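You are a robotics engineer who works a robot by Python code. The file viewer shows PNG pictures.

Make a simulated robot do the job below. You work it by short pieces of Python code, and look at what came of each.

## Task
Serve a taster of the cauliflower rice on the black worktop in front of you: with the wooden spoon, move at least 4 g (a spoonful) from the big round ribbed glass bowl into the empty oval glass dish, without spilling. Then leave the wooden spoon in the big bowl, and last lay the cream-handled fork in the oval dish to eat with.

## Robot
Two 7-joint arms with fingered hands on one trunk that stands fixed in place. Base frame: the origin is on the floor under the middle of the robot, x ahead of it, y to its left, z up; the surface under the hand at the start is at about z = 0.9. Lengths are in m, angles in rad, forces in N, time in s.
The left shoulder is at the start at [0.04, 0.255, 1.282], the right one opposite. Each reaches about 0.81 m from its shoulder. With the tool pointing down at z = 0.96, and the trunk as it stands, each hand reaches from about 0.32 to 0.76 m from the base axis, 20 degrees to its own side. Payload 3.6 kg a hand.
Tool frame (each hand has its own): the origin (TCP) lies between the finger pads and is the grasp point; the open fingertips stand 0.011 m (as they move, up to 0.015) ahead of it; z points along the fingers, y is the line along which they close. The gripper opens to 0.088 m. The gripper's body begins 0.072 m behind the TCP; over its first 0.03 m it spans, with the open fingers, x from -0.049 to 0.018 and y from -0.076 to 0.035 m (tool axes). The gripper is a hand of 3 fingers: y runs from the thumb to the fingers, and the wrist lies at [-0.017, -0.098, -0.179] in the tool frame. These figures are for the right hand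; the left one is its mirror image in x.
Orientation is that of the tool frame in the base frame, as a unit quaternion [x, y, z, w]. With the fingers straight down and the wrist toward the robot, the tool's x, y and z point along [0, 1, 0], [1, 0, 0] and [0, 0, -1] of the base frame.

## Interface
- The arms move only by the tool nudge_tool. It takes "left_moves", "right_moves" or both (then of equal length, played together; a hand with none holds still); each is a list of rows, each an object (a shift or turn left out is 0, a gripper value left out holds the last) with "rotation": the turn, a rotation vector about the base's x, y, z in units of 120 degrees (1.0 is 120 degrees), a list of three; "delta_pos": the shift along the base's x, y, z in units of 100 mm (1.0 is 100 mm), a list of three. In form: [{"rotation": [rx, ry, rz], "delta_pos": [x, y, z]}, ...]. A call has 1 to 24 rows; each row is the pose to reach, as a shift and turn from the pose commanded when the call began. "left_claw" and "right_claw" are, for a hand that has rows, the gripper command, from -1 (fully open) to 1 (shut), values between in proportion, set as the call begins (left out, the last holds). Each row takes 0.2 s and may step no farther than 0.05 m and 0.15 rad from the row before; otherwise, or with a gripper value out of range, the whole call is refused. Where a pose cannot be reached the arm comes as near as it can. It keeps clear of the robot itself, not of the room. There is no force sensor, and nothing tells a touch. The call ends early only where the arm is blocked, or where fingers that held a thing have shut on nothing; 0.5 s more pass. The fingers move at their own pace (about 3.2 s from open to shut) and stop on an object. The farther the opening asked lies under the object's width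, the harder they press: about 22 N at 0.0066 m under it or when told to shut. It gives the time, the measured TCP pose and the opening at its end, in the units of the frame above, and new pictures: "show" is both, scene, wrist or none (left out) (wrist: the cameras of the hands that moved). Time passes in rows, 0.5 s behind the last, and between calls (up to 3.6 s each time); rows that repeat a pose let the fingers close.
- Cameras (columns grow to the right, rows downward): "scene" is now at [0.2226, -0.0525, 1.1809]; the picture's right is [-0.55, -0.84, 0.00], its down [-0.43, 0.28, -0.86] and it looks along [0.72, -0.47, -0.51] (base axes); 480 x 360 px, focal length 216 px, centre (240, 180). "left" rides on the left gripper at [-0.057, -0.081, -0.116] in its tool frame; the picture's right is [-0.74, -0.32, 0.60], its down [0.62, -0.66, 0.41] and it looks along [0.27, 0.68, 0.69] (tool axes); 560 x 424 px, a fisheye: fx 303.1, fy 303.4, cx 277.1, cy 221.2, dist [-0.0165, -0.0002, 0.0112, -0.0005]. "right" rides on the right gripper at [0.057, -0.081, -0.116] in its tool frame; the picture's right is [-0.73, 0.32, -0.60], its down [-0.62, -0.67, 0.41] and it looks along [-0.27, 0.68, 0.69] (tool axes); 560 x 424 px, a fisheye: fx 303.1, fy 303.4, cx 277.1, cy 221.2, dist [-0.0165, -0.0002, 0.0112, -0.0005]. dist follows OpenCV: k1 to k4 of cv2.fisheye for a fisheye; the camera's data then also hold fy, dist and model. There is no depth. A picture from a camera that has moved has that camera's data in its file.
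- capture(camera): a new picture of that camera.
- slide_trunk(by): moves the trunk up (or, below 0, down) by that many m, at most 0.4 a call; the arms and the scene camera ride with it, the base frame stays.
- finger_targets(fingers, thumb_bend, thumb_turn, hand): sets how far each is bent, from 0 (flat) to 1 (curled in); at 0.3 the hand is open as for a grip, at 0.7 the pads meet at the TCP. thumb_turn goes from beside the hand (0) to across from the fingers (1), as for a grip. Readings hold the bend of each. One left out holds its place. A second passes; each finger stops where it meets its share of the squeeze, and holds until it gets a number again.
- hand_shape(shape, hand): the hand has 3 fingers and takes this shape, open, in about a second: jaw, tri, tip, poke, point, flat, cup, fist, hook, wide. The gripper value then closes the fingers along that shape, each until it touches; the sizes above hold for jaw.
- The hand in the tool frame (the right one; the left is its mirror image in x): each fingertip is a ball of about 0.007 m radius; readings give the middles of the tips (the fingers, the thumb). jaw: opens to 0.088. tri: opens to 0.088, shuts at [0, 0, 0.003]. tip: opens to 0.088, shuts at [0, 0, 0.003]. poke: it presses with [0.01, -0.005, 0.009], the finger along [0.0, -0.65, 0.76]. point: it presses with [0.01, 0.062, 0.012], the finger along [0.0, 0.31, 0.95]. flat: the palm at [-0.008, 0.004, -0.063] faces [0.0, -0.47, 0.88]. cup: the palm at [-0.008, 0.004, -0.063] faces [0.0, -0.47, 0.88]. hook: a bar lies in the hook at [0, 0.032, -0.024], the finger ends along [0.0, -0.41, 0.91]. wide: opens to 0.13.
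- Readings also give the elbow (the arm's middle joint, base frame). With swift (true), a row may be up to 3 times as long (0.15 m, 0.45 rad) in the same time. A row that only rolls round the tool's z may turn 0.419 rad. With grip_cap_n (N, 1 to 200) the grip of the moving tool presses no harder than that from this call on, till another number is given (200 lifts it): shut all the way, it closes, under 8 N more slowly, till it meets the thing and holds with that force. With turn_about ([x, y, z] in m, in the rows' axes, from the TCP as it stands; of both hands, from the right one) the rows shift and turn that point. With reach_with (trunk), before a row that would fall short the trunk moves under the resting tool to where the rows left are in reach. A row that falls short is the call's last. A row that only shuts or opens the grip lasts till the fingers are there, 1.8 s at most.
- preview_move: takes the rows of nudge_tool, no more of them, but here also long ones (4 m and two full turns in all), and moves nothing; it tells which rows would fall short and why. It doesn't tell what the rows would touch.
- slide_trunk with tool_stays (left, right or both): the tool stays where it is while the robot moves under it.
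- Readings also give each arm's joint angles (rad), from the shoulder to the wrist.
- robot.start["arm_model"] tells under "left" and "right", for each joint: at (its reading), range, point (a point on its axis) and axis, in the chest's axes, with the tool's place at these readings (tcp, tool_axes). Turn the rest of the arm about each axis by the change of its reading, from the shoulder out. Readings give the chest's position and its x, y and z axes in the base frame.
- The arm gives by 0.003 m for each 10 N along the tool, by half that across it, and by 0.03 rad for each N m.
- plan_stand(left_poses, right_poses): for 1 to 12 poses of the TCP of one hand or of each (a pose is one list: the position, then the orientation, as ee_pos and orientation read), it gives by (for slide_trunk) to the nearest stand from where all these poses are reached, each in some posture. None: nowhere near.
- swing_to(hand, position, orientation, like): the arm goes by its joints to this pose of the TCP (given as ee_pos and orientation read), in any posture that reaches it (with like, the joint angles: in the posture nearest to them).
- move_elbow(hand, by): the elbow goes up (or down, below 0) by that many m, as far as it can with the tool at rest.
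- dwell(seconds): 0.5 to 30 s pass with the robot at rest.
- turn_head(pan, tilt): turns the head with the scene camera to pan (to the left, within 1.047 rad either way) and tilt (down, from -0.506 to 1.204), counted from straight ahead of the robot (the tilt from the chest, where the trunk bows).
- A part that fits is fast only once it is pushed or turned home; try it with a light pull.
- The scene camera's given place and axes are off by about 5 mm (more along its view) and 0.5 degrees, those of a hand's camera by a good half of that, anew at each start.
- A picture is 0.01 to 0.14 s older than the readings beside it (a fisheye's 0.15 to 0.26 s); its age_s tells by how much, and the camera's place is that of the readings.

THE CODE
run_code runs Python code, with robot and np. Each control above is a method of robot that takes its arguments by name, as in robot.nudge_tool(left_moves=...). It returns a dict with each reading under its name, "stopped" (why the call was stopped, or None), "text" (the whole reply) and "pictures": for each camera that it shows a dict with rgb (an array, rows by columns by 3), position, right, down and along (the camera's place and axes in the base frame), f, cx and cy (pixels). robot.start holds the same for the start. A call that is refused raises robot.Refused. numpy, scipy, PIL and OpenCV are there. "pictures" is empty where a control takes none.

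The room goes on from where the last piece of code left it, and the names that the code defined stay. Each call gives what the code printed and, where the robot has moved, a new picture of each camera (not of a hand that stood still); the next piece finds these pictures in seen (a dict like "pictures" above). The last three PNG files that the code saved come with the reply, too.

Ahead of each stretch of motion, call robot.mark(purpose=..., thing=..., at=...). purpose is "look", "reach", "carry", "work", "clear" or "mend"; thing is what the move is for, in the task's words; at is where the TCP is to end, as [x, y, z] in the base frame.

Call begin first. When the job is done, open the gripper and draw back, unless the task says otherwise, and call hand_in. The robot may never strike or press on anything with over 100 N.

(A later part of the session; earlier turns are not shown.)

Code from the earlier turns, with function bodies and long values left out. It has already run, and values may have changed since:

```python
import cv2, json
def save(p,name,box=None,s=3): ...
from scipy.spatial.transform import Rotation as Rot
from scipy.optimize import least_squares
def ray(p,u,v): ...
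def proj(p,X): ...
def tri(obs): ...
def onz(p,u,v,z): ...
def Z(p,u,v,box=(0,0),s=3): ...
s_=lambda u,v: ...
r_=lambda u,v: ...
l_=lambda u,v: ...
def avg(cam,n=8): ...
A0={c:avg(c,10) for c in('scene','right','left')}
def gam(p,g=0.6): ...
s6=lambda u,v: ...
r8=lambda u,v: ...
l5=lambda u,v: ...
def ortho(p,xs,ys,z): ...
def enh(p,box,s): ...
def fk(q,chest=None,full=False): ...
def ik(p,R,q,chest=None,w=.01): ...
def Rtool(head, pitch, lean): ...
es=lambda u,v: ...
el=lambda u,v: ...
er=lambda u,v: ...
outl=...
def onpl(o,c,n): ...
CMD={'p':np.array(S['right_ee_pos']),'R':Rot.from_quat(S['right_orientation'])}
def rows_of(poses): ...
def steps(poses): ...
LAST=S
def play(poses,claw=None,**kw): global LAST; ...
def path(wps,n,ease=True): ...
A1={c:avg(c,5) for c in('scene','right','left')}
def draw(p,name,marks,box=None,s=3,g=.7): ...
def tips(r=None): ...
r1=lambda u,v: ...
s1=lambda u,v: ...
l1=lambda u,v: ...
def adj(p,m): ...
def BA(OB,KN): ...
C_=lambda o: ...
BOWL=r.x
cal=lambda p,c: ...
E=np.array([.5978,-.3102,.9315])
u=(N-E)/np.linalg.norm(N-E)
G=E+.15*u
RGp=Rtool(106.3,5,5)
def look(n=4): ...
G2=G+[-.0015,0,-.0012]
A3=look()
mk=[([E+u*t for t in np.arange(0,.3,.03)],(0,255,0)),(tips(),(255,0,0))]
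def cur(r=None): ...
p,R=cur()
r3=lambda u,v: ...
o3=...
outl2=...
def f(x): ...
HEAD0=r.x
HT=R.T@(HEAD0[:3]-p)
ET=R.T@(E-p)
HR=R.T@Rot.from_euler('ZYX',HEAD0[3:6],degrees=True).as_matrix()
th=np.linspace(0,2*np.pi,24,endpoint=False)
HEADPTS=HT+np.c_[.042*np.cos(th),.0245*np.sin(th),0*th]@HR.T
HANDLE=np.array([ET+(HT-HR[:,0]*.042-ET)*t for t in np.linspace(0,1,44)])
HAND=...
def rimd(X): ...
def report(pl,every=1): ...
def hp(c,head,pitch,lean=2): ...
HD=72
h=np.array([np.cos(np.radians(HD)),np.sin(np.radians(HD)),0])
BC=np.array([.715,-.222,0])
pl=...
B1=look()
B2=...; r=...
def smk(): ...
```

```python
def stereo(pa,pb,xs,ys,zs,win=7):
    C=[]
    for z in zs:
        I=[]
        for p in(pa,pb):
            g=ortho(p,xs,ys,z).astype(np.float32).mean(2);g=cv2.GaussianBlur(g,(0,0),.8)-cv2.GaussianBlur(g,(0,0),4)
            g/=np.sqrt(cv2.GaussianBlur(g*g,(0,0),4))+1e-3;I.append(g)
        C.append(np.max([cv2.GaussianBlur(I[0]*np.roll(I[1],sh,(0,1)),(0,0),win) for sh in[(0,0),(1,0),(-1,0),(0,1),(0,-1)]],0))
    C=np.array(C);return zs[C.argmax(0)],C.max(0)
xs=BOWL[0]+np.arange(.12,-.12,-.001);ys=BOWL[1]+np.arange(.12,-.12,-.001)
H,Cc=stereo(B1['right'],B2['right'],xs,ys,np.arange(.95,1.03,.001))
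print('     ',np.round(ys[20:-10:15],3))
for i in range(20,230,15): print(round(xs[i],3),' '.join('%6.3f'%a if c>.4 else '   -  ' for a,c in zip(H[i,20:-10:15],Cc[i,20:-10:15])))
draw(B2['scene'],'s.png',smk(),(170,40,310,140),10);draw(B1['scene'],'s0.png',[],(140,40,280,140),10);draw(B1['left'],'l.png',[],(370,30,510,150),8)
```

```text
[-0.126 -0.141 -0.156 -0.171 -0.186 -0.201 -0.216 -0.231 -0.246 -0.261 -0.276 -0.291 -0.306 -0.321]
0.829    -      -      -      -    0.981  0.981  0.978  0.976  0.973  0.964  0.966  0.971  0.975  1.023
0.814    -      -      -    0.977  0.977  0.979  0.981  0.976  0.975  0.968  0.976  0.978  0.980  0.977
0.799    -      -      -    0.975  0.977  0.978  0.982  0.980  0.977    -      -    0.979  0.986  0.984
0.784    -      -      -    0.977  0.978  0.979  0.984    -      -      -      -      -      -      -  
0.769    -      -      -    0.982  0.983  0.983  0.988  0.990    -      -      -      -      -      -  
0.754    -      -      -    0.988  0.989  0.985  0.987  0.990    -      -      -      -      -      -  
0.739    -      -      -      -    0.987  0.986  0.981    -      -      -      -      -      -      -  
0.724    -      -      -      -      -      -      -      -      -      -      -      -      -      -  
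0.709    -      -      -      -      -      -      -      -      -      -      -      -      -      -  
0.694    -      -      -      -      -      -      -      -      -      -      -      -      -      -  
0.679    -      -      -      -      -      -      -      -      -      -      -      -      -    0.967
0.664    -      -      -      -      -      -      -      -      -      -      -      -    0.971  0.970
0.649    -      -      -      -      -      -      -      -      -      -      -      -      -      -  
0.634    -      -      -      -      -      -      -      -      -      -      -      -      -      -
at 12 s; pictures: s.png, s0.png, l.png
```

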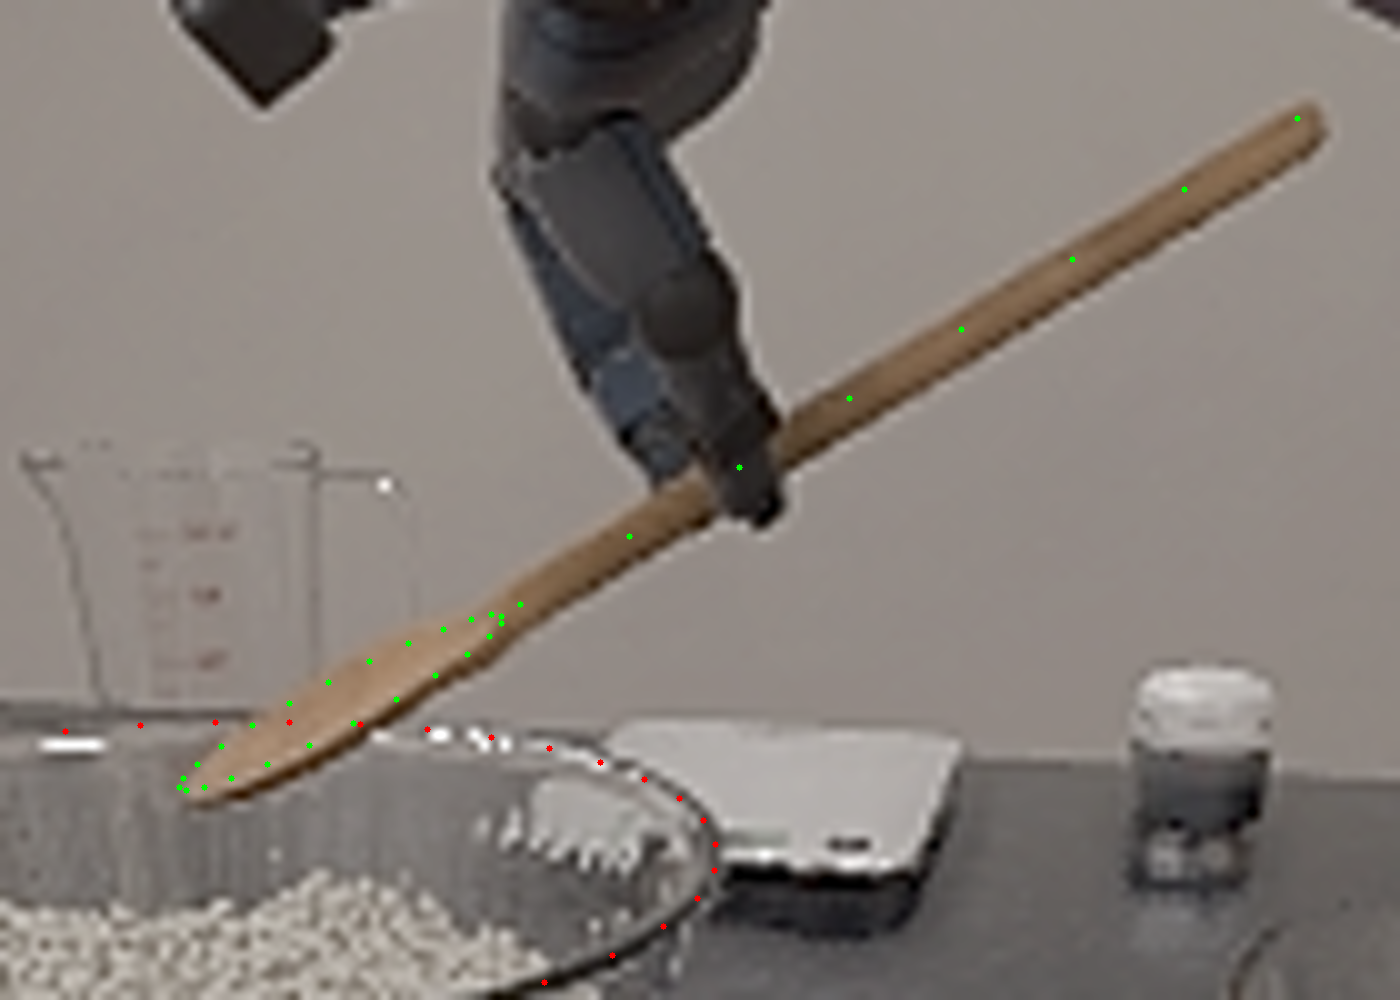

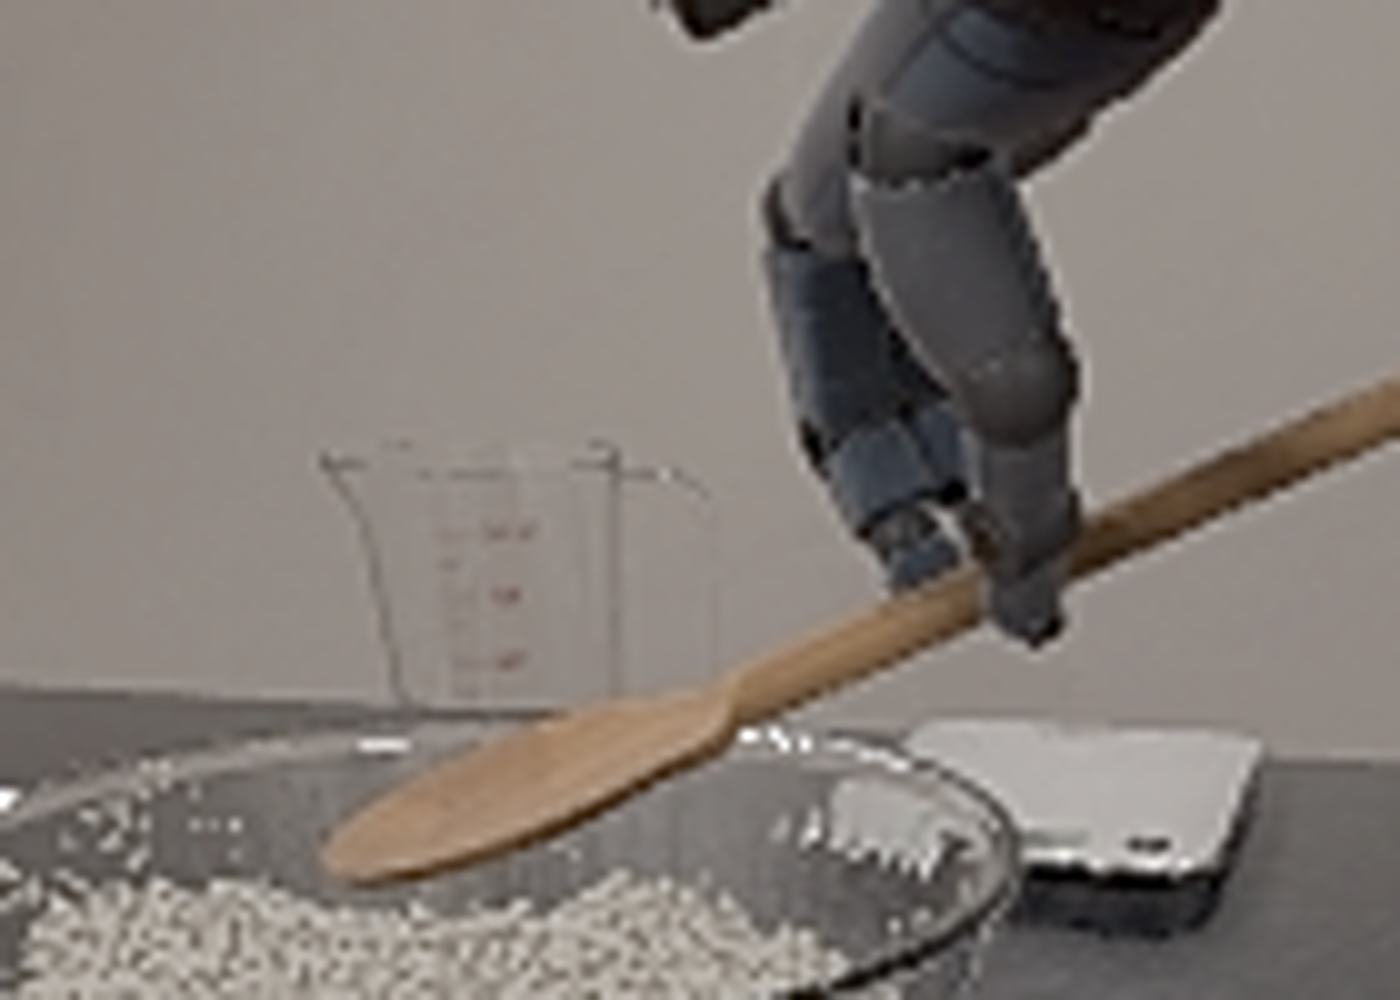

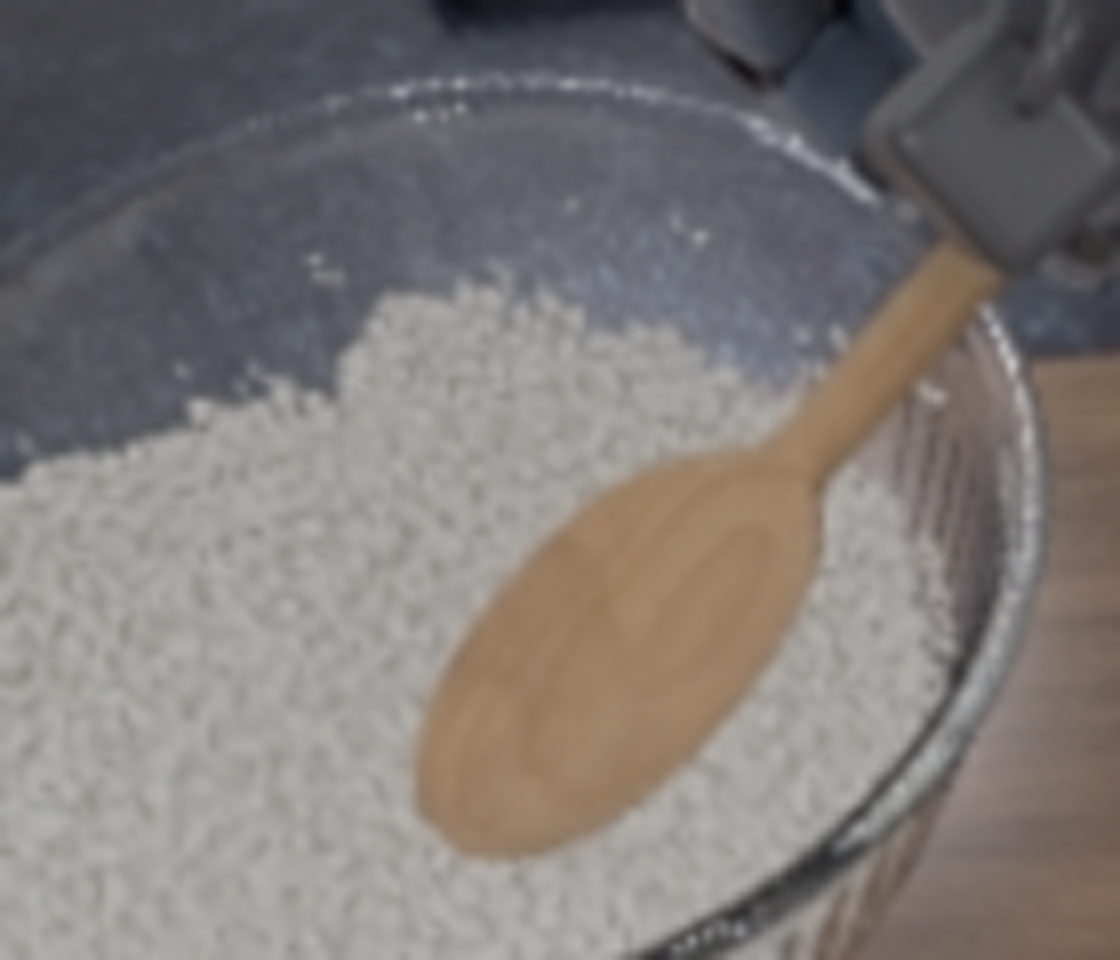

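```python
# tool pose of each picture set, from the right camera pose
def camT(p): return np.array(p['position']),np.array([p['right'],p['down'],p['along']]).T
p2,R2=cur();c2,B_2=camT(B2['right']);CT=(R2.T@(c2-p2),R2.T@B_2)
def toolof(Bs):
    c,B=camT(Bs['right']);R=B@CT[1].T;return c-R@CT[0],R
sets=[(B1,[Z(B1['scene'],*a,(140,40),10) for a in[(322,855),(355,818),(420,780),(500,740),(590,706),(660,697),(700,737),(620,780),(540,820),(450,858),(360,878)]]),
(B1,[Z(B1['left'],*a,(370,30),8) for a in[(416,790),(430,705),(490,600),(570,515),(660,462),(720,452),(822,540),(790,630),(720,730),(630,810),(520,857),(450,845)]]),
(B2,[Z(B2['scene'],*a,(170,40),10) for a in[(183,785),(220,745),(290,693),(350,652),(410,626),(470,655),(400,698),(330,742),(260,780),(205,797)]]),
(B2,[Z(B2['left'],*a,(320,0),5) for a in[(491,420),(503,365),(545,305),(600,260),(645,240),(693,285),(665,340),(620,395),(570,438),(520,453)]]),
(B2,[Z(B2['right'],*a,(0,0),2.5) for a in[(119,300),(130,265),(170,238),(210,234),(280,256),(350,305),(410,370),(445,435),(385,534),(330,524),(260,487),(190,432),(140,370)]])]
def f(x):
    Rh=Rot.from_euler('ZYX',x[3:6],degrees=True).as_matrix();o=[]
    for i,(Bs,oo) in enumerate(sets):
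        p,R=toolof(Bs);sh=x[8+3*i:11+3*i];c=p+R@x[:3]+sh;Rw=R@Rh
        tt=np.linspace(0,2*np.pi,1500);uv=proj(oo[0][0],c+np.c_[x[6]*np.cos(tt),x[7]*np.sin(tt),0*tt]@Rw.T)
        for q in oo:
            d=uv-[q[1],q[2]];k=np.linalg.norm(d[:-1],axis=1).argmin();t=uv[k+1]-uv[k];t/=np.linalg.norm(t)
            o.append((d[k,0]*t[1]-d[k,1]*t[0])/(1 if i==4 else .4))
        o+=list(sh/(.0007 if i==4 else .002))
    return o
r=least_squares(f,np.r_[HT,0,0,180,.042,.025,np.zeros(15)],x_scale=np.r_[[.002]*3,1,1,1,[.002]*17]);print(r.x,r.cost)
HT=r.x[:3];HR=Rot.from_euler('ZYX',r.x[3:6],degrees=True).as_matrix()
HEADPTS=HT+np.c_[.042*np.cos(th),.0245*np.sin(th),0*th]@HR.T
print('head now',Rot.from_matrix(CMD['R'].as_matrix()@HR).as_euler('ZYX',degrees=True))
for a,b in[(B1['right'],cal(A1['left'],'left')),(B2['right'],cal(A0['right'],'right')),(B1['right'],B1['left'])]:
    H,Cc=stereo(a,b,xs,ys,np.arange(.96,1.02,.001),9)
    print('     ',np.round(ys[20:-10:15],3))
    for i in range(50,230,15): print(round(xs[i],3),' '.join('%6.3f'%a if c>.38 else '   -  ' for a,c in zip(H[i,20:-10:15],Cc[i,20:-10:15])))
```

```text
[  0.1032  -0.0005   0.0018   2.0183  -0.4685 179.0476   0.0419   0.0234   0.0015   0.0005   0.001   -0.0005   0.0008  -0.0006   0.0002  -0.0001
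   0.0022  -0.0018   0.0008  -0.001    0.0001  -0.0002  -0.0002] 23.419219533148272
head now [69.7302 26.3801 -3.9461]
      [-0.126 -0.141 -0.156 -0.171 -0.186 -0.201 -0.216 -0.231 -0.246 -0.261 -0.276 -0.291 -0.306 -0.321]
0.799    -      -      -    0.980  0.982  0.984  0.986    -      -      -    0.984  0.988  0.985  0.982
0.784    -    0.988    -    0.983  0.985  0.984  0.987    -      -      -    0.983  0.986  0.991  0.980
0.769    -      -      -      -      -    0.989  0.990  0.992    -      -    0.984  0.978  0.977  0.978
0.754    -      -      -      -      -    0.990  0.992  0.996  0.988  0.986  0.981  0.979  0.975  0.984
0.739    -      -    0.997    -    0.988  0.990  0.992    -      -      -    0.979  0.978  0.975  0.977
0.724    -      -    0.999    -    0.993  0.994    -      -      -      -      -    0.979  0.977  0.978
0.709    -      -      -      -      -      -      -      -      -      -      -      -    0.981    -  
0.694    -      -      -      -      -      -      -      -      -      -      -      -      -      -  
0.679    -      -      -      -      -      -      -      -      -      -      -      -    0.970  0.970
0.664    -      -      -      -      -      -      -      -      -      -      -    0.969  0.972  0.976
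0.649    -      -      -      -      -      -      -      -      -      -      -      -    0.981  1.000
0.634    -    1.014    -      -      -      -      -      -      -      -      -    1.000  1.020  1.020
      [-0.126 -0.141 -0.156 -0.171 -0.186 -0.201 -0.216 -0.231 -0.246 -0.261 -0.276 -0.291 -0.306 -0.321]
0.799    -      -      -      -      -      -      -      -      -      -      -      -      -      -  
0.784    -      -      -      -      -      -      -      -      -      -      -      -      -      -  
0.769    -      -      -      -      -      -      -      -      -      -      -      -      -      -  
0.754    -      -      -      -      -      -      -      -      -      -      -      -      -      -  
0.739    -      -      -      -      -      -      -      -      -      -      -      -      -      -  
0.724    -      -      -      -      -      -      -      -      -      -      -      -      -      -  
0.709    -      -      -      -      -      -      -      -      -      -      -      -      -      -  
0.694    -      -      -      -      -      -      -      -      -      -      -      -      -      -  
0.679    -      -      -      -      -      -      -      -      -      -      -      -      -      -  
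0.664    -      -      -      -      -      -      -      -      -      -      -      -      -      -  
0.649    -      -      -      -      -      -      -      -      -      -      -      -      -      -  
0.634    -      -      -      -      -      -      -      -      -      -      -      -      -      -  
      [-0.126 -0.141 -0.156 -0.171 -0.186 -0.201 -0.216 -0.231 -0.246 -0.261 -0.276 -0.291 -0.306 -0.321]
0.799  1.017    -      -    0.982  0.983  0.984  0.986    -      -      -    0.983  0.989  0.985  0.982
0.784    -      -    0.985  0.983  0.985  0.985  0.987    -      -      -    0.983  0.986  0.979  0.980
0.769    -      -      -      -      -    0.989  0.990  0.991    -      -    0.989  0.978  0.984  0.979
0.754    -      -      -      -      -    0.990  0.992  0.998  0.991    -    0.981  0.979  0.983  0.985
0.739    -      -      -      -    0.991  0.990  0.993  0.982  0.992    -    0.986  0.980  0.977  0.978
0.724    -      -    1.001    -    0.994  0.994    -    1.013    -      -      -      -      -    0.979
0.709    -      -      -      -      -      -      -      -      -      -      -      -      -    0.984
0.694    -      -      -      -      -      -      -      -      -      -      -      -      -      -  
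0.679    -      -      -      -      -      -      -      -      -      -      -      -      -    0.969
0.664    -      -      -      -      -      -      -      -      -      -      -    0.969  0.972  0.975
0.649    -      -      -      -      -      -      -      -      -      -      -      -    0.979  1.001
0.634    -    1.014    -      -      -      -      -      -      -      -      -    1.001  1.020  1.018
at 12 s; pictures: none, as the robot has not moved
```

```python
BC=np.array([.72,-.224,0]);LE=-1
W=lambda s,z,pit:hp(BC+s*h+[0,0,z],HD,pit,LE)
pl1=path([W(-.045,1.013,35),W(-.012,.988,33),W(.02,.975,27),W(.038,.975,23)],15);report(pl1)
```

```text
0 [ 0.6726 -0.3513  1.1035] head [ 0.7003 -0.2644  1.0552] low 1.036 rim: head 0.062 handle 0.053 hand 0.053 q4 1.00 q6 -1.55 e 0.000
1 [ 0.674  -0.3509  1.0981] head [ 0.7014 -0.2652  1.0476] low 1.027 rim: head 0.058 handle 0.048 hand 0.047 q4 0.96 q6 -1.54 e 0.000
2 [ 0.6757 -0.3502  1.0914] head [ 0.7027 -0.2659  1.0382] low 1.017 rim: head 0.054 handle 0.042 hand 0.040 q4 0.91 q6 -1.53 e 0.000
3 [ 0.6778 -0.3489  1.0838] head [ 0.7041 -0.2665  1.0275] low 1.005 rim: head 0.051 handle 0.035 hand 0.033 q4 0.85 q6 -1.51 e 0.000
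4 [ 0.6802 -0.347   1.0758] head [ 0.7057 -0.2668  1.016 ] low 0.992 rim: head 0.049 handle 0.029 hand 0.026 q4 0.76 q6 -1.49 e 0.000
5 [ 0.6827 -0.3432  1.0676] head [ 0.7081 -0.2632  1.0076] low 0.983 rim: head 0.052 handle 0.025 hand 0.022 q4 0.71 q6 -1.46 e 0.000
6 [ 0.6854 -0.3349  1.0597] head [ 0.711  -0.2543  1.0005] low 0.977 rim: head 0.061 handle 0.024 hand 0.026 q4 0.66 q6 -1.44 e 0.000
7 [ 0.6882 -0.3247  1.0519] head [ 0.7139 -0.2435  0.9935] low 0.970 rim: head 0.073 handle 0.024 hand 0.023 q4 0.61 q6 -1.41 e 0.000
8 [ 0.6909 -0.3154  1.0442] head [ 0.7169 -0.2335  0.9871] low 0.964 rim: head 0.083 handle 0.023 hand 0.018 q4 0.55 q6 -1.38 e 0.000
9 [ 0.6935 -0.3074  1.0363] head [ 0.7201 -0.2236  0.9822] low 0.960 rim: head 0.093 handle 0.020 hand 0.018 q4 0.51 q6 -1.34 e 0.000
10 [ 0.696  -0.2998  1.0293] head [ 0.7231 -0.2144  0.9779] low 0.957 rim: head 0.103 handle 0.017 hand 0.023 q4 0.48 q6 -1.31 e 0.000
11 [ 0.6983 -0.2927  1.024 ] head [ 0.7258 -0.206   0.9752] low 0.956 rim: head 0.101 handle 0.014 hand 0.029 q4 0.44 q6 -1.28 e 0.000
12 [ 0.7003 -0.2864  1.0205] head [ 0.7283 -0.1983  0.9746] low 0.956 rim: head 0.095 handle 0.012 hand 0.035 q4 0.42 q6 -1.25 e 0.000
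13 [ 0.702  -0.2813  1.0182] head [ 0.7304 -0.1921  0.9747] low 0.957 rim: head 0.090 handle 0.011 hand 0.040 q4 0.40 q6 -1.23 e 0.000
14 [ 0.7031 -0.2777  1.017 ] head [ 0.7317 -0.1879  0.975 ] low 0.958 rim: head 0.086 handle 0.010 hand 0.044 q4 0.39 q6 -1.22 e 0.000
(np.float64(0.013152254183435944), 0.04206313433769415)
every row is in reach
right fingertips at the last pose, as now bent (base frame): [[0.713, -0.273, 1.012], [0.707, -0.29, 1.019], [0.691, -0.275, 1.017]]
at 12 s; pictures: scene
```

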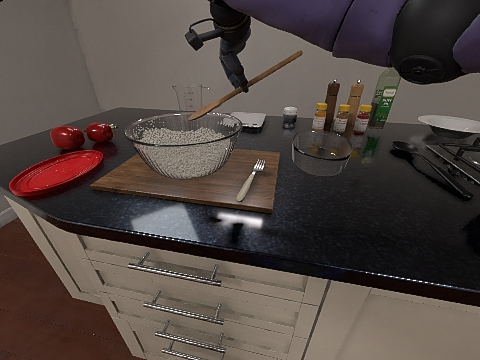

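```python
BC=np.array([.709,-.221,0])
W=lambda s,z,pit,le=-1:hp(BC+s*h+[0,0,z],HD,pit,le)
pl1=path([W(-.045,1.013,35,2),W(-.012,.988,33,2),W(.02,.976,27,1.5),W(.037,.976,23,1)],15)
print(min(rimd(p+HAND@R.T) for p,R in pl1),min(rimd(p+HANDLE@R.T)-.006 for p,R in pl1))
robot.mark(purpose='work',thing='cauliflower rice in the big bowl',at=pl1[-1][0].tolist())
r=play(pl1)
B3=look()
draw(B3['right'],'r.png',smk(),None,2.5,1.3);draw(B3['scene'],'s.png',smk(),(120,70,300,190),8);draw(B3['left'],'l.png',smk(),(320,0,560,240),5)
```

```text
0.016553868608986205 0.010192619909466573
t 16.6 stopped None pos [0.6916, -0.2769, 1.0179] err [-0.0002 -0.0012 -0.0001] rot [-0.0022 -0.0082 -0.0049] w 0.0049 tips [[0.01, 0.0079, 0.0027], [-0.0103, 0.0089, 0.0029], [-0.0002, -0.0121, 0.0023]] q [1.218, 0.173, -0.843, 0.777, 0.115, -1.393, 0.607] elbow [0.3319, -0.2866, 1.1755]
at 17 s; pictures: scene, right, r.png, s.png, l.png
```

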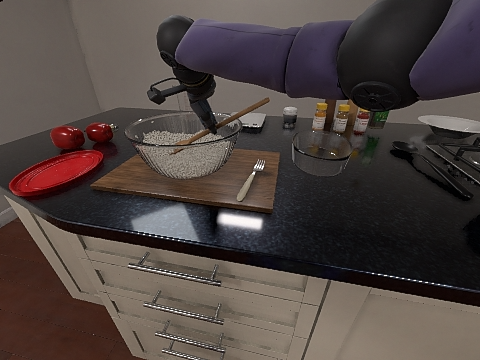

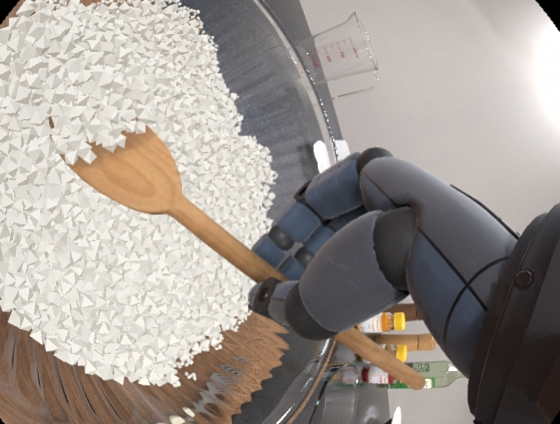

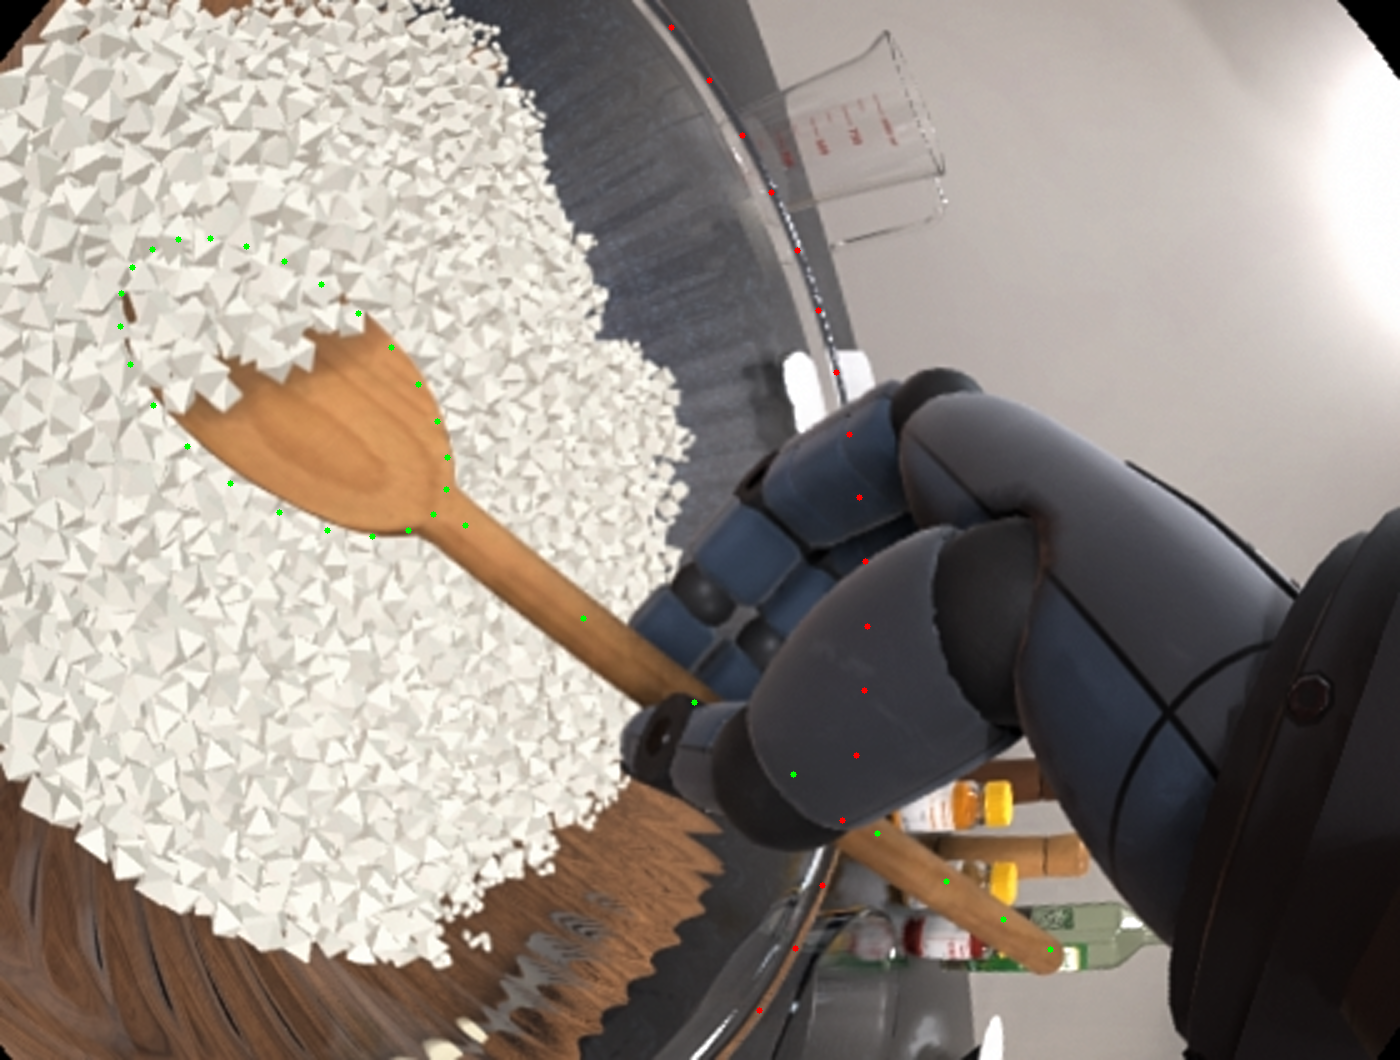

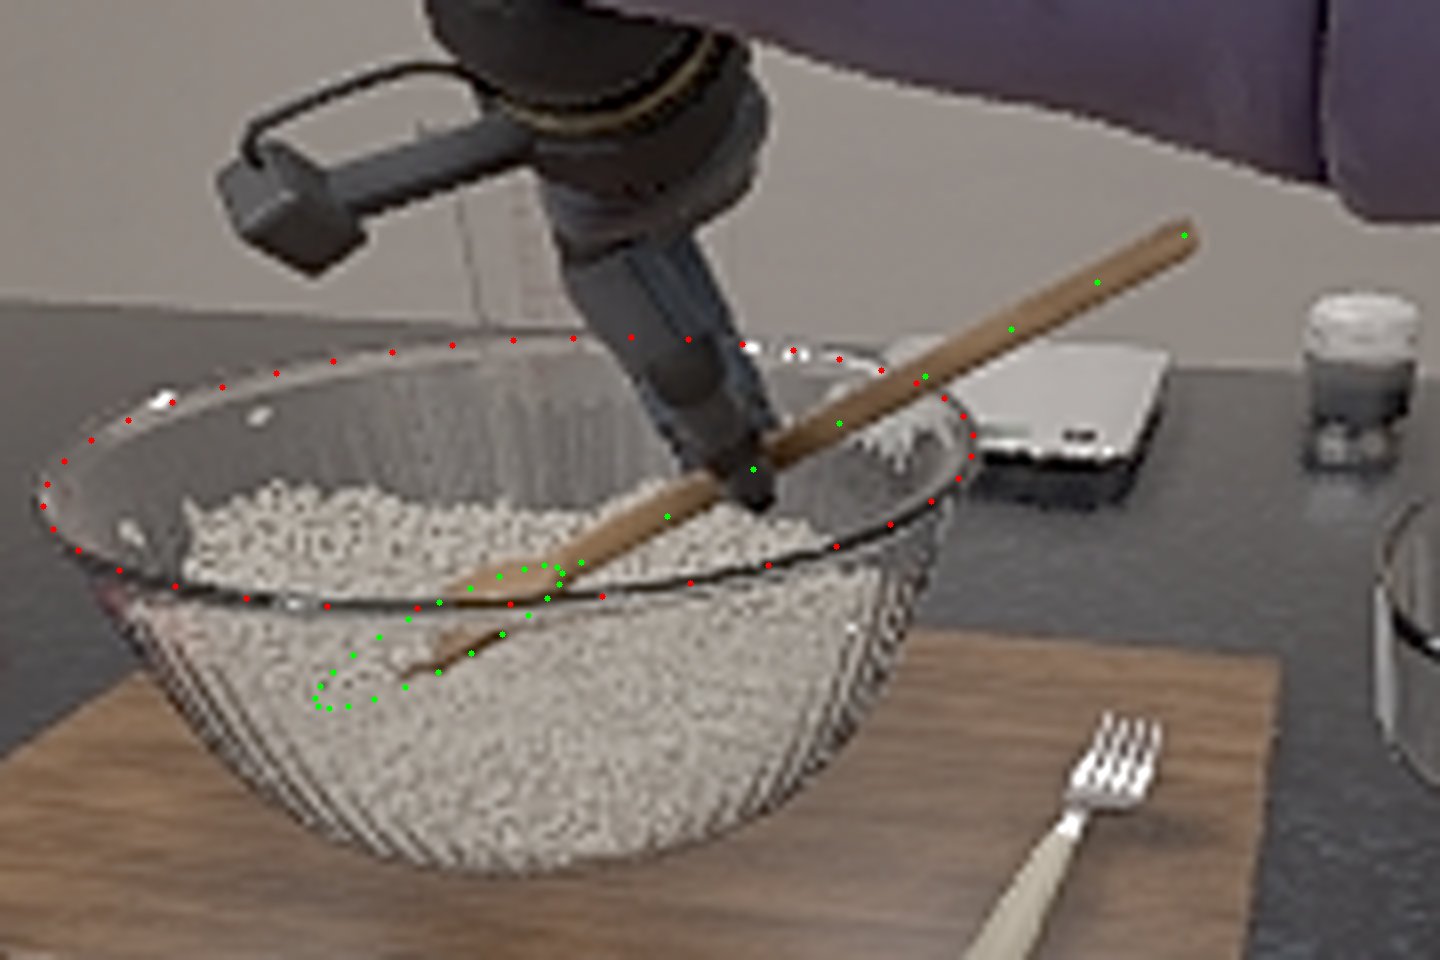

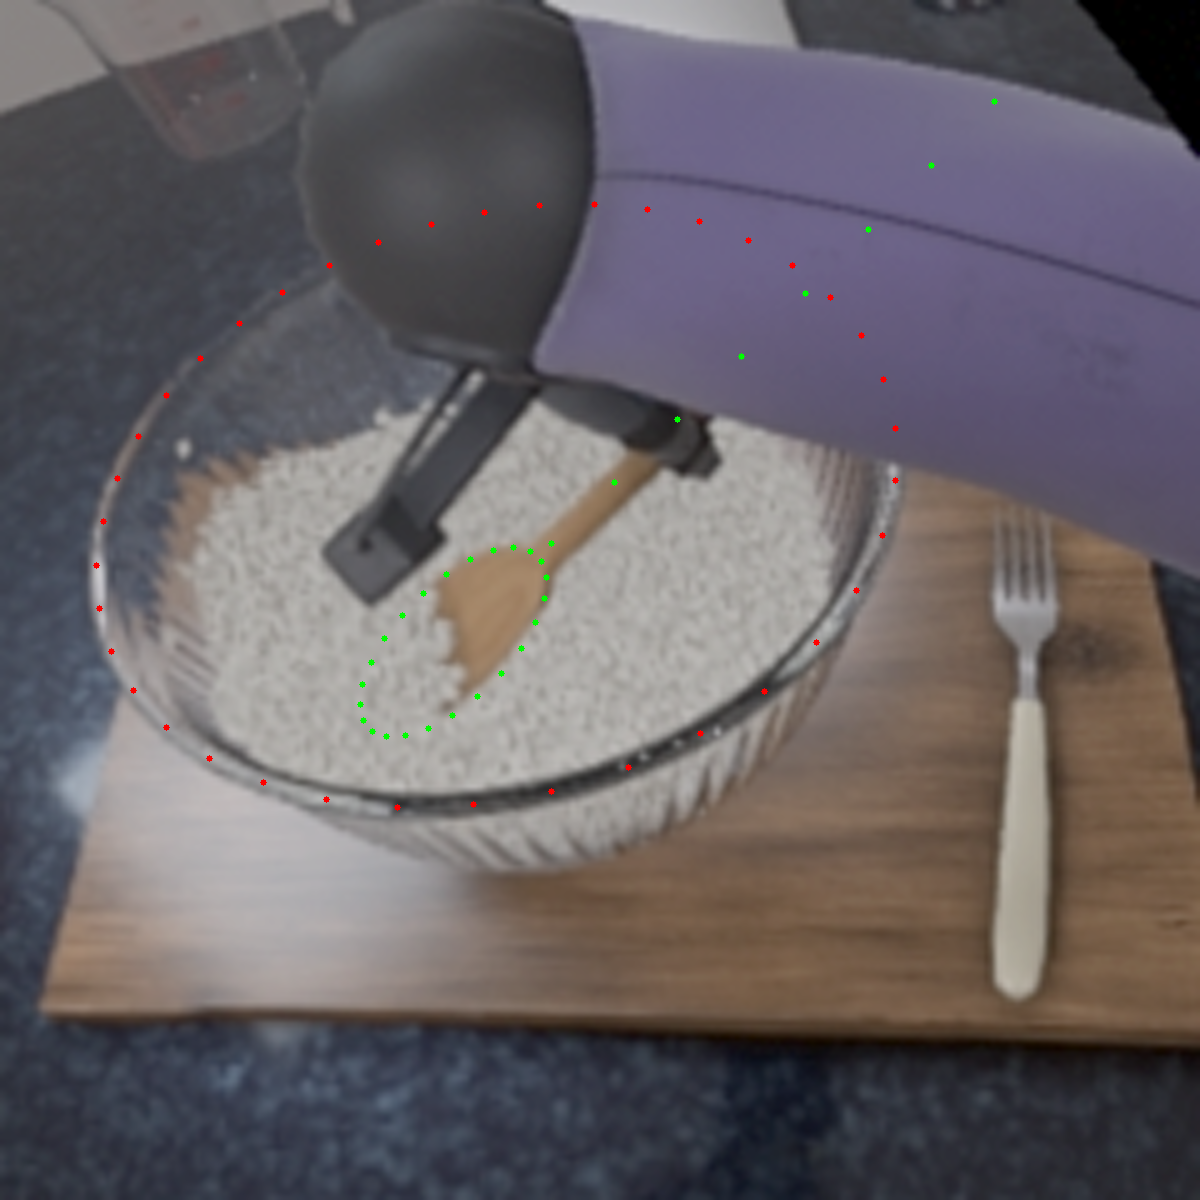

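```python
H,Cc=stereo(B3['right'],B3['left'],xs,ys,np.arange(.94,1.0,.001),9)
print('     ',np.round(ys[20:-10:15],3))
for i in range(20,230,15): print(round(xs[i],3),' '.join('%6.3f'%a if c>.3 else '   -  ' for a,c in zip(H[i,20:-10:15],Cc[i,20:-10:15])))
# silhouette cone bound for the wall
sil=[Z(B3['scene'],*a,(120,70),8) for a in[(110,620),(165,705),(230,775),(300,825),(400,865),(500,877),(620,860),(740,815),(830,740),(895,650),(930,570)]]
for z in(.92,.93,.94,.95,.96,.97,.98,1.0): print(z,np.round([np.linalg.norm(onz(*o,z)[:2]-BOWL[:2]) for o in sil],3))
edge=[Z(B3['right'],*a,(0,0),2.5) for a in[(20,790),(150,900),(300,955),(450,950),(560,850),(620,790),(680,560),(690,440),(605,300),(545,150)]]
for z in(.95,.96,.97,.98): print(z,np.round([np.linalg.norm(onz(*o,z)[:2]-BOWL[:2]) for o in edge],3))
```

```text
[-0.126 -0.141 -0.156 -0.171 -0.186 -0.201 -0.216 -0.231 -0.246 -0.261 -0.276 -0.291 -0.306 -0.321]
0.829    -      -      -    0.993  0.990  0.988  0.979  0.977  0.974  0.969  0.963  0.960    -      -  
0.814    -    0.979  0.986  0.991  0.993  0.984  0.982  0.981  0.979    -      -      -      -      -  
0.799  0.979  0.981  0.988  0.991  0.987  0.989  0.986    -      -      -      -      -      -      -  
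0.784  0.982  0.984  0.984  0.984    -      -      -      -      -      -      -      -      -      -  
0.769  0.984  0.985    -      -      -      -    0.955  0.955    -      -      -      -      -      -  
0.754    -      -    0.990    -      -    0.966  0.968  0.965  0.968  0.968    -      -      -      -  
0.739    -      -    0.994  0.988  0.976  0.976  0.982  0.978  0.977    -      -      -      -      -  
0.724    -    0.991  0.989  0.983  0.978  0.983  0.988  0.984  0.988  0.989    -      -      -      -  
0.709    -    0.991  0.989  0.977  0.981  0.985  0.983  0.991  0.991  0.996    -      -    0.965    -  
0.694    -    0.968  0.977  0.978  0.982  0.986  0.987  0.997  1.000  1.000    -    0.967    -      -  
0.679    -    0.972  0.972    -    0.966  0.966  0.972  0.977    -      -      -    0.967    -    0.966
0.664    -      -      -      -      -    0.970  0.975    -      -      -      -      -    0.963    -  
0.649    -      -      -      -      -      -      -      -      -      -      -    0.963    -      -  
0.634    -      -      -    0.999  0.997  0.995    -      -      -      -      -      -      -      -  
0.92 [0.24  0.158 0.11  0.087 0.078 0.076 0.071 0.071 0.086 0.14  0.213]
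0.93 [0.216 0.143 0.104 0.092 0.092 0.093 0.089 0.084 0.087 0.126 0.191]
0.94 [0.194 0.13  0.103 0.1   0.106 0.11  0.107 0.099 0.092 0.116 0.171]
0.95 [0.173 0.121 0.107 0.111 0.122 0.127 0.125 0.116 0.101 0.109 0.153]
0.96 [0.155 0.116 0.114 0.125 0.139 0.145 0.142 0.132 0.113 0.108 0.138]
0.97 [0.14  0.117 0.125 0.14  0.155 0.162 0.16  0.15  0.128 0.112 0.126]
0.98 [0.129 0.122 0.138 0.156 0.173 0.18  0.178 0.167 0.144 0.12  0.12 ]
1.0 [0.126 0.145 0.17  0.191 0.208 0.215 0.214 0.203 0.179 0.147 0.126]
0.95 [0.107 0.108 0.112 0.12  0.119 0.129 0.142 0.162 0.134 0.156]
0.96 [0.107 0.108 0.11  0.115 0.111 0.118 0.126 0.144 0.118 0.14 ]
0.97 [0.107 0.107 0.108 0.11  0.103 0.108 0.111 0.126 0.103 0.124]
0.98 [0.108 0.106 0.106 0.106 0.096 0.098 0.095 0.109 0.087 0.108]
at 17 s; pictures: none, as the robot has not moved
```

```python
BC=np.array([.719,-.224,0])
pl2=path([W(-.01,.999,30,2),W(-.05,1.003,42,3)],8)
sv=dict(CMD);CMD['p'],CMD['R']=pl2[-1][0],Rot.from_matrix(pl2[-1][1])
pl2+=path([W(-.018,.971,39,3),W(.007,.958,33.5,2),W(.029,.958,29.5,1)],14);CMD.update(sv)
report(pl2,2)
a,b=min(rimd(p+HAND@R.T) for p,R in pl2),min(rimd(p+HANDLE@R.T)-.006 for p,R in pl2);print(a,b)
if a>.008 and b>.005 and 'every row is in reach' in robot.preview_move(right_moves=rows_of(pl2))['text']:
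    robot.mark(purpose='work',thing='cauliflower rice in the big bowl',at=pl2[-1][0].tolist())
    r=play(pl2)
    B4=look()
    draw(B4['right'],'r.png',smk(),None,2.5,1.3);draw(B4['scene'],'s.png',smk(),(120,70,300,190),8);draw(B4['left'],'l.png',smk(),(320,0,560,240),5)
```

```text
0 [ 0.6917 -0.2826  1.0236] head [ 0.7201 -0.1934  0.98  ] low 0.963 rim: head 0.087 handle 0.014 hand 0.032 q4 0.71 q6 -1.36 e 0.000
2 [ 0.6904 -0.3056  1.0422] head [ 0.7179 -0.2193  0.9927] low 0.973 rim: head 0.092 handle 0.023 hand 0.021 q4 0.75 q6 -1.40 e 0.000
4 [ 0.6872 -0.3273  1.0599] head [ 0.7129 -0.2465  1.001 ] low 0.977 rim: head 0.069 handle 0.029 hand 0.031 q4 0.77 q6 -1.44 e 0.000
6 [ 0.6822 -0.3407  1.071 ] head [ 0.7058 -0.2667  1.0029] low 0.976 rim: head 0.050 handle 0.027 hand 0.024 q4 0.78 q6 -1.48 e 0.000
8 [ 0.6812 -0.3417  1.0708] head [ 0.7042 -0.2695  1.0007] low 0.973 rim: head 0.048 handle 0.026 hand 0.022 q4 0.78 q6 -1.49 e 0.000
10 [ 0.6833 -0.3355  1.062 ] head [ 0.7065 -0.2624  0.9928] low 0.965 rim: head 0.055 handle 0.024 hand 0.022 q4 0.75 q6 -1.47 e 0.000
12 [ 0.6862 -0.3265  1.0501] head [ 0.7098 -0.2524  0.9823] low 0.955 rim: head 0.067 handle 0.021 hand 0.024 q4 0.69 q6 -1.43 e 0.000
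14 [ 0.6896 -0.316   1.0368] head [ 0.7136 -0.2405  0.9706] low 0.944 rim: head 0.082 handle 0.018 hand 0.014 q4 0.62 q6 -1.39 e 0.000
16 [ 0.693  -0.3055  1.0227] head [ 0.7182 -0.2264  0.9613] low 0.937 rim: head 0.098 handle 0.013 hand 0.016 q4 0.55 q6 -1.33 e 0.000
18 [ 0.6966 -0.2944  1.0144] head [ 0.7228 -0.2124  0.9575] low 0.935 rim: head 0.111 handle 0.010 hand 0.027 q4 0.46 q6 -1.27 e 0.000
20 [ 0.6999 -0.2844  1.011 ] head [ 0.7267 -0.2002  0.9576] low 0.936 rim: head 0.111 handle 0.010 hand 0.038 q4 0.36 q6 -1.22 e 0.000
21 [ 0.701  -0.2812  1.0104] head [ 0.728  -0.1964  0.958 ] low 0.937 rim: head 0.108 handle 0.011 hand 0.038 q4 0.31 q6 -1.19 e 0.000
(np.float64(0.015836461640648954), 0.06816266970980148)
every row is in reach
right fingertips at the last pose, as now bent (base frame): [[0.711, -0.277, 1.004], [0.705, -0.293, 1.014], [0.688, -0.278, 1.01]]
0.013393715253183953 0.009982648757652078
t 25.8 stopped None pos [0.7004, -0.2808, 1.0101] err [-0.0006  0.0004 -0.0003] rot [-0.0008  0.      0.0026] w 0.0054 tips [[0.01, 0.0079, 0.0027], [-0.0103, 0.0089, 0.0029], [-0.0001, -0.0133, 0.0021]] q [1.307, 0.056, -0.923, 0.471, 0.093, -1.279, 0.579] elbow [0.3421, -0.2505, 1.2007]
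at 26 s; pictures: scene, right, r.png, s.png, l.png
```

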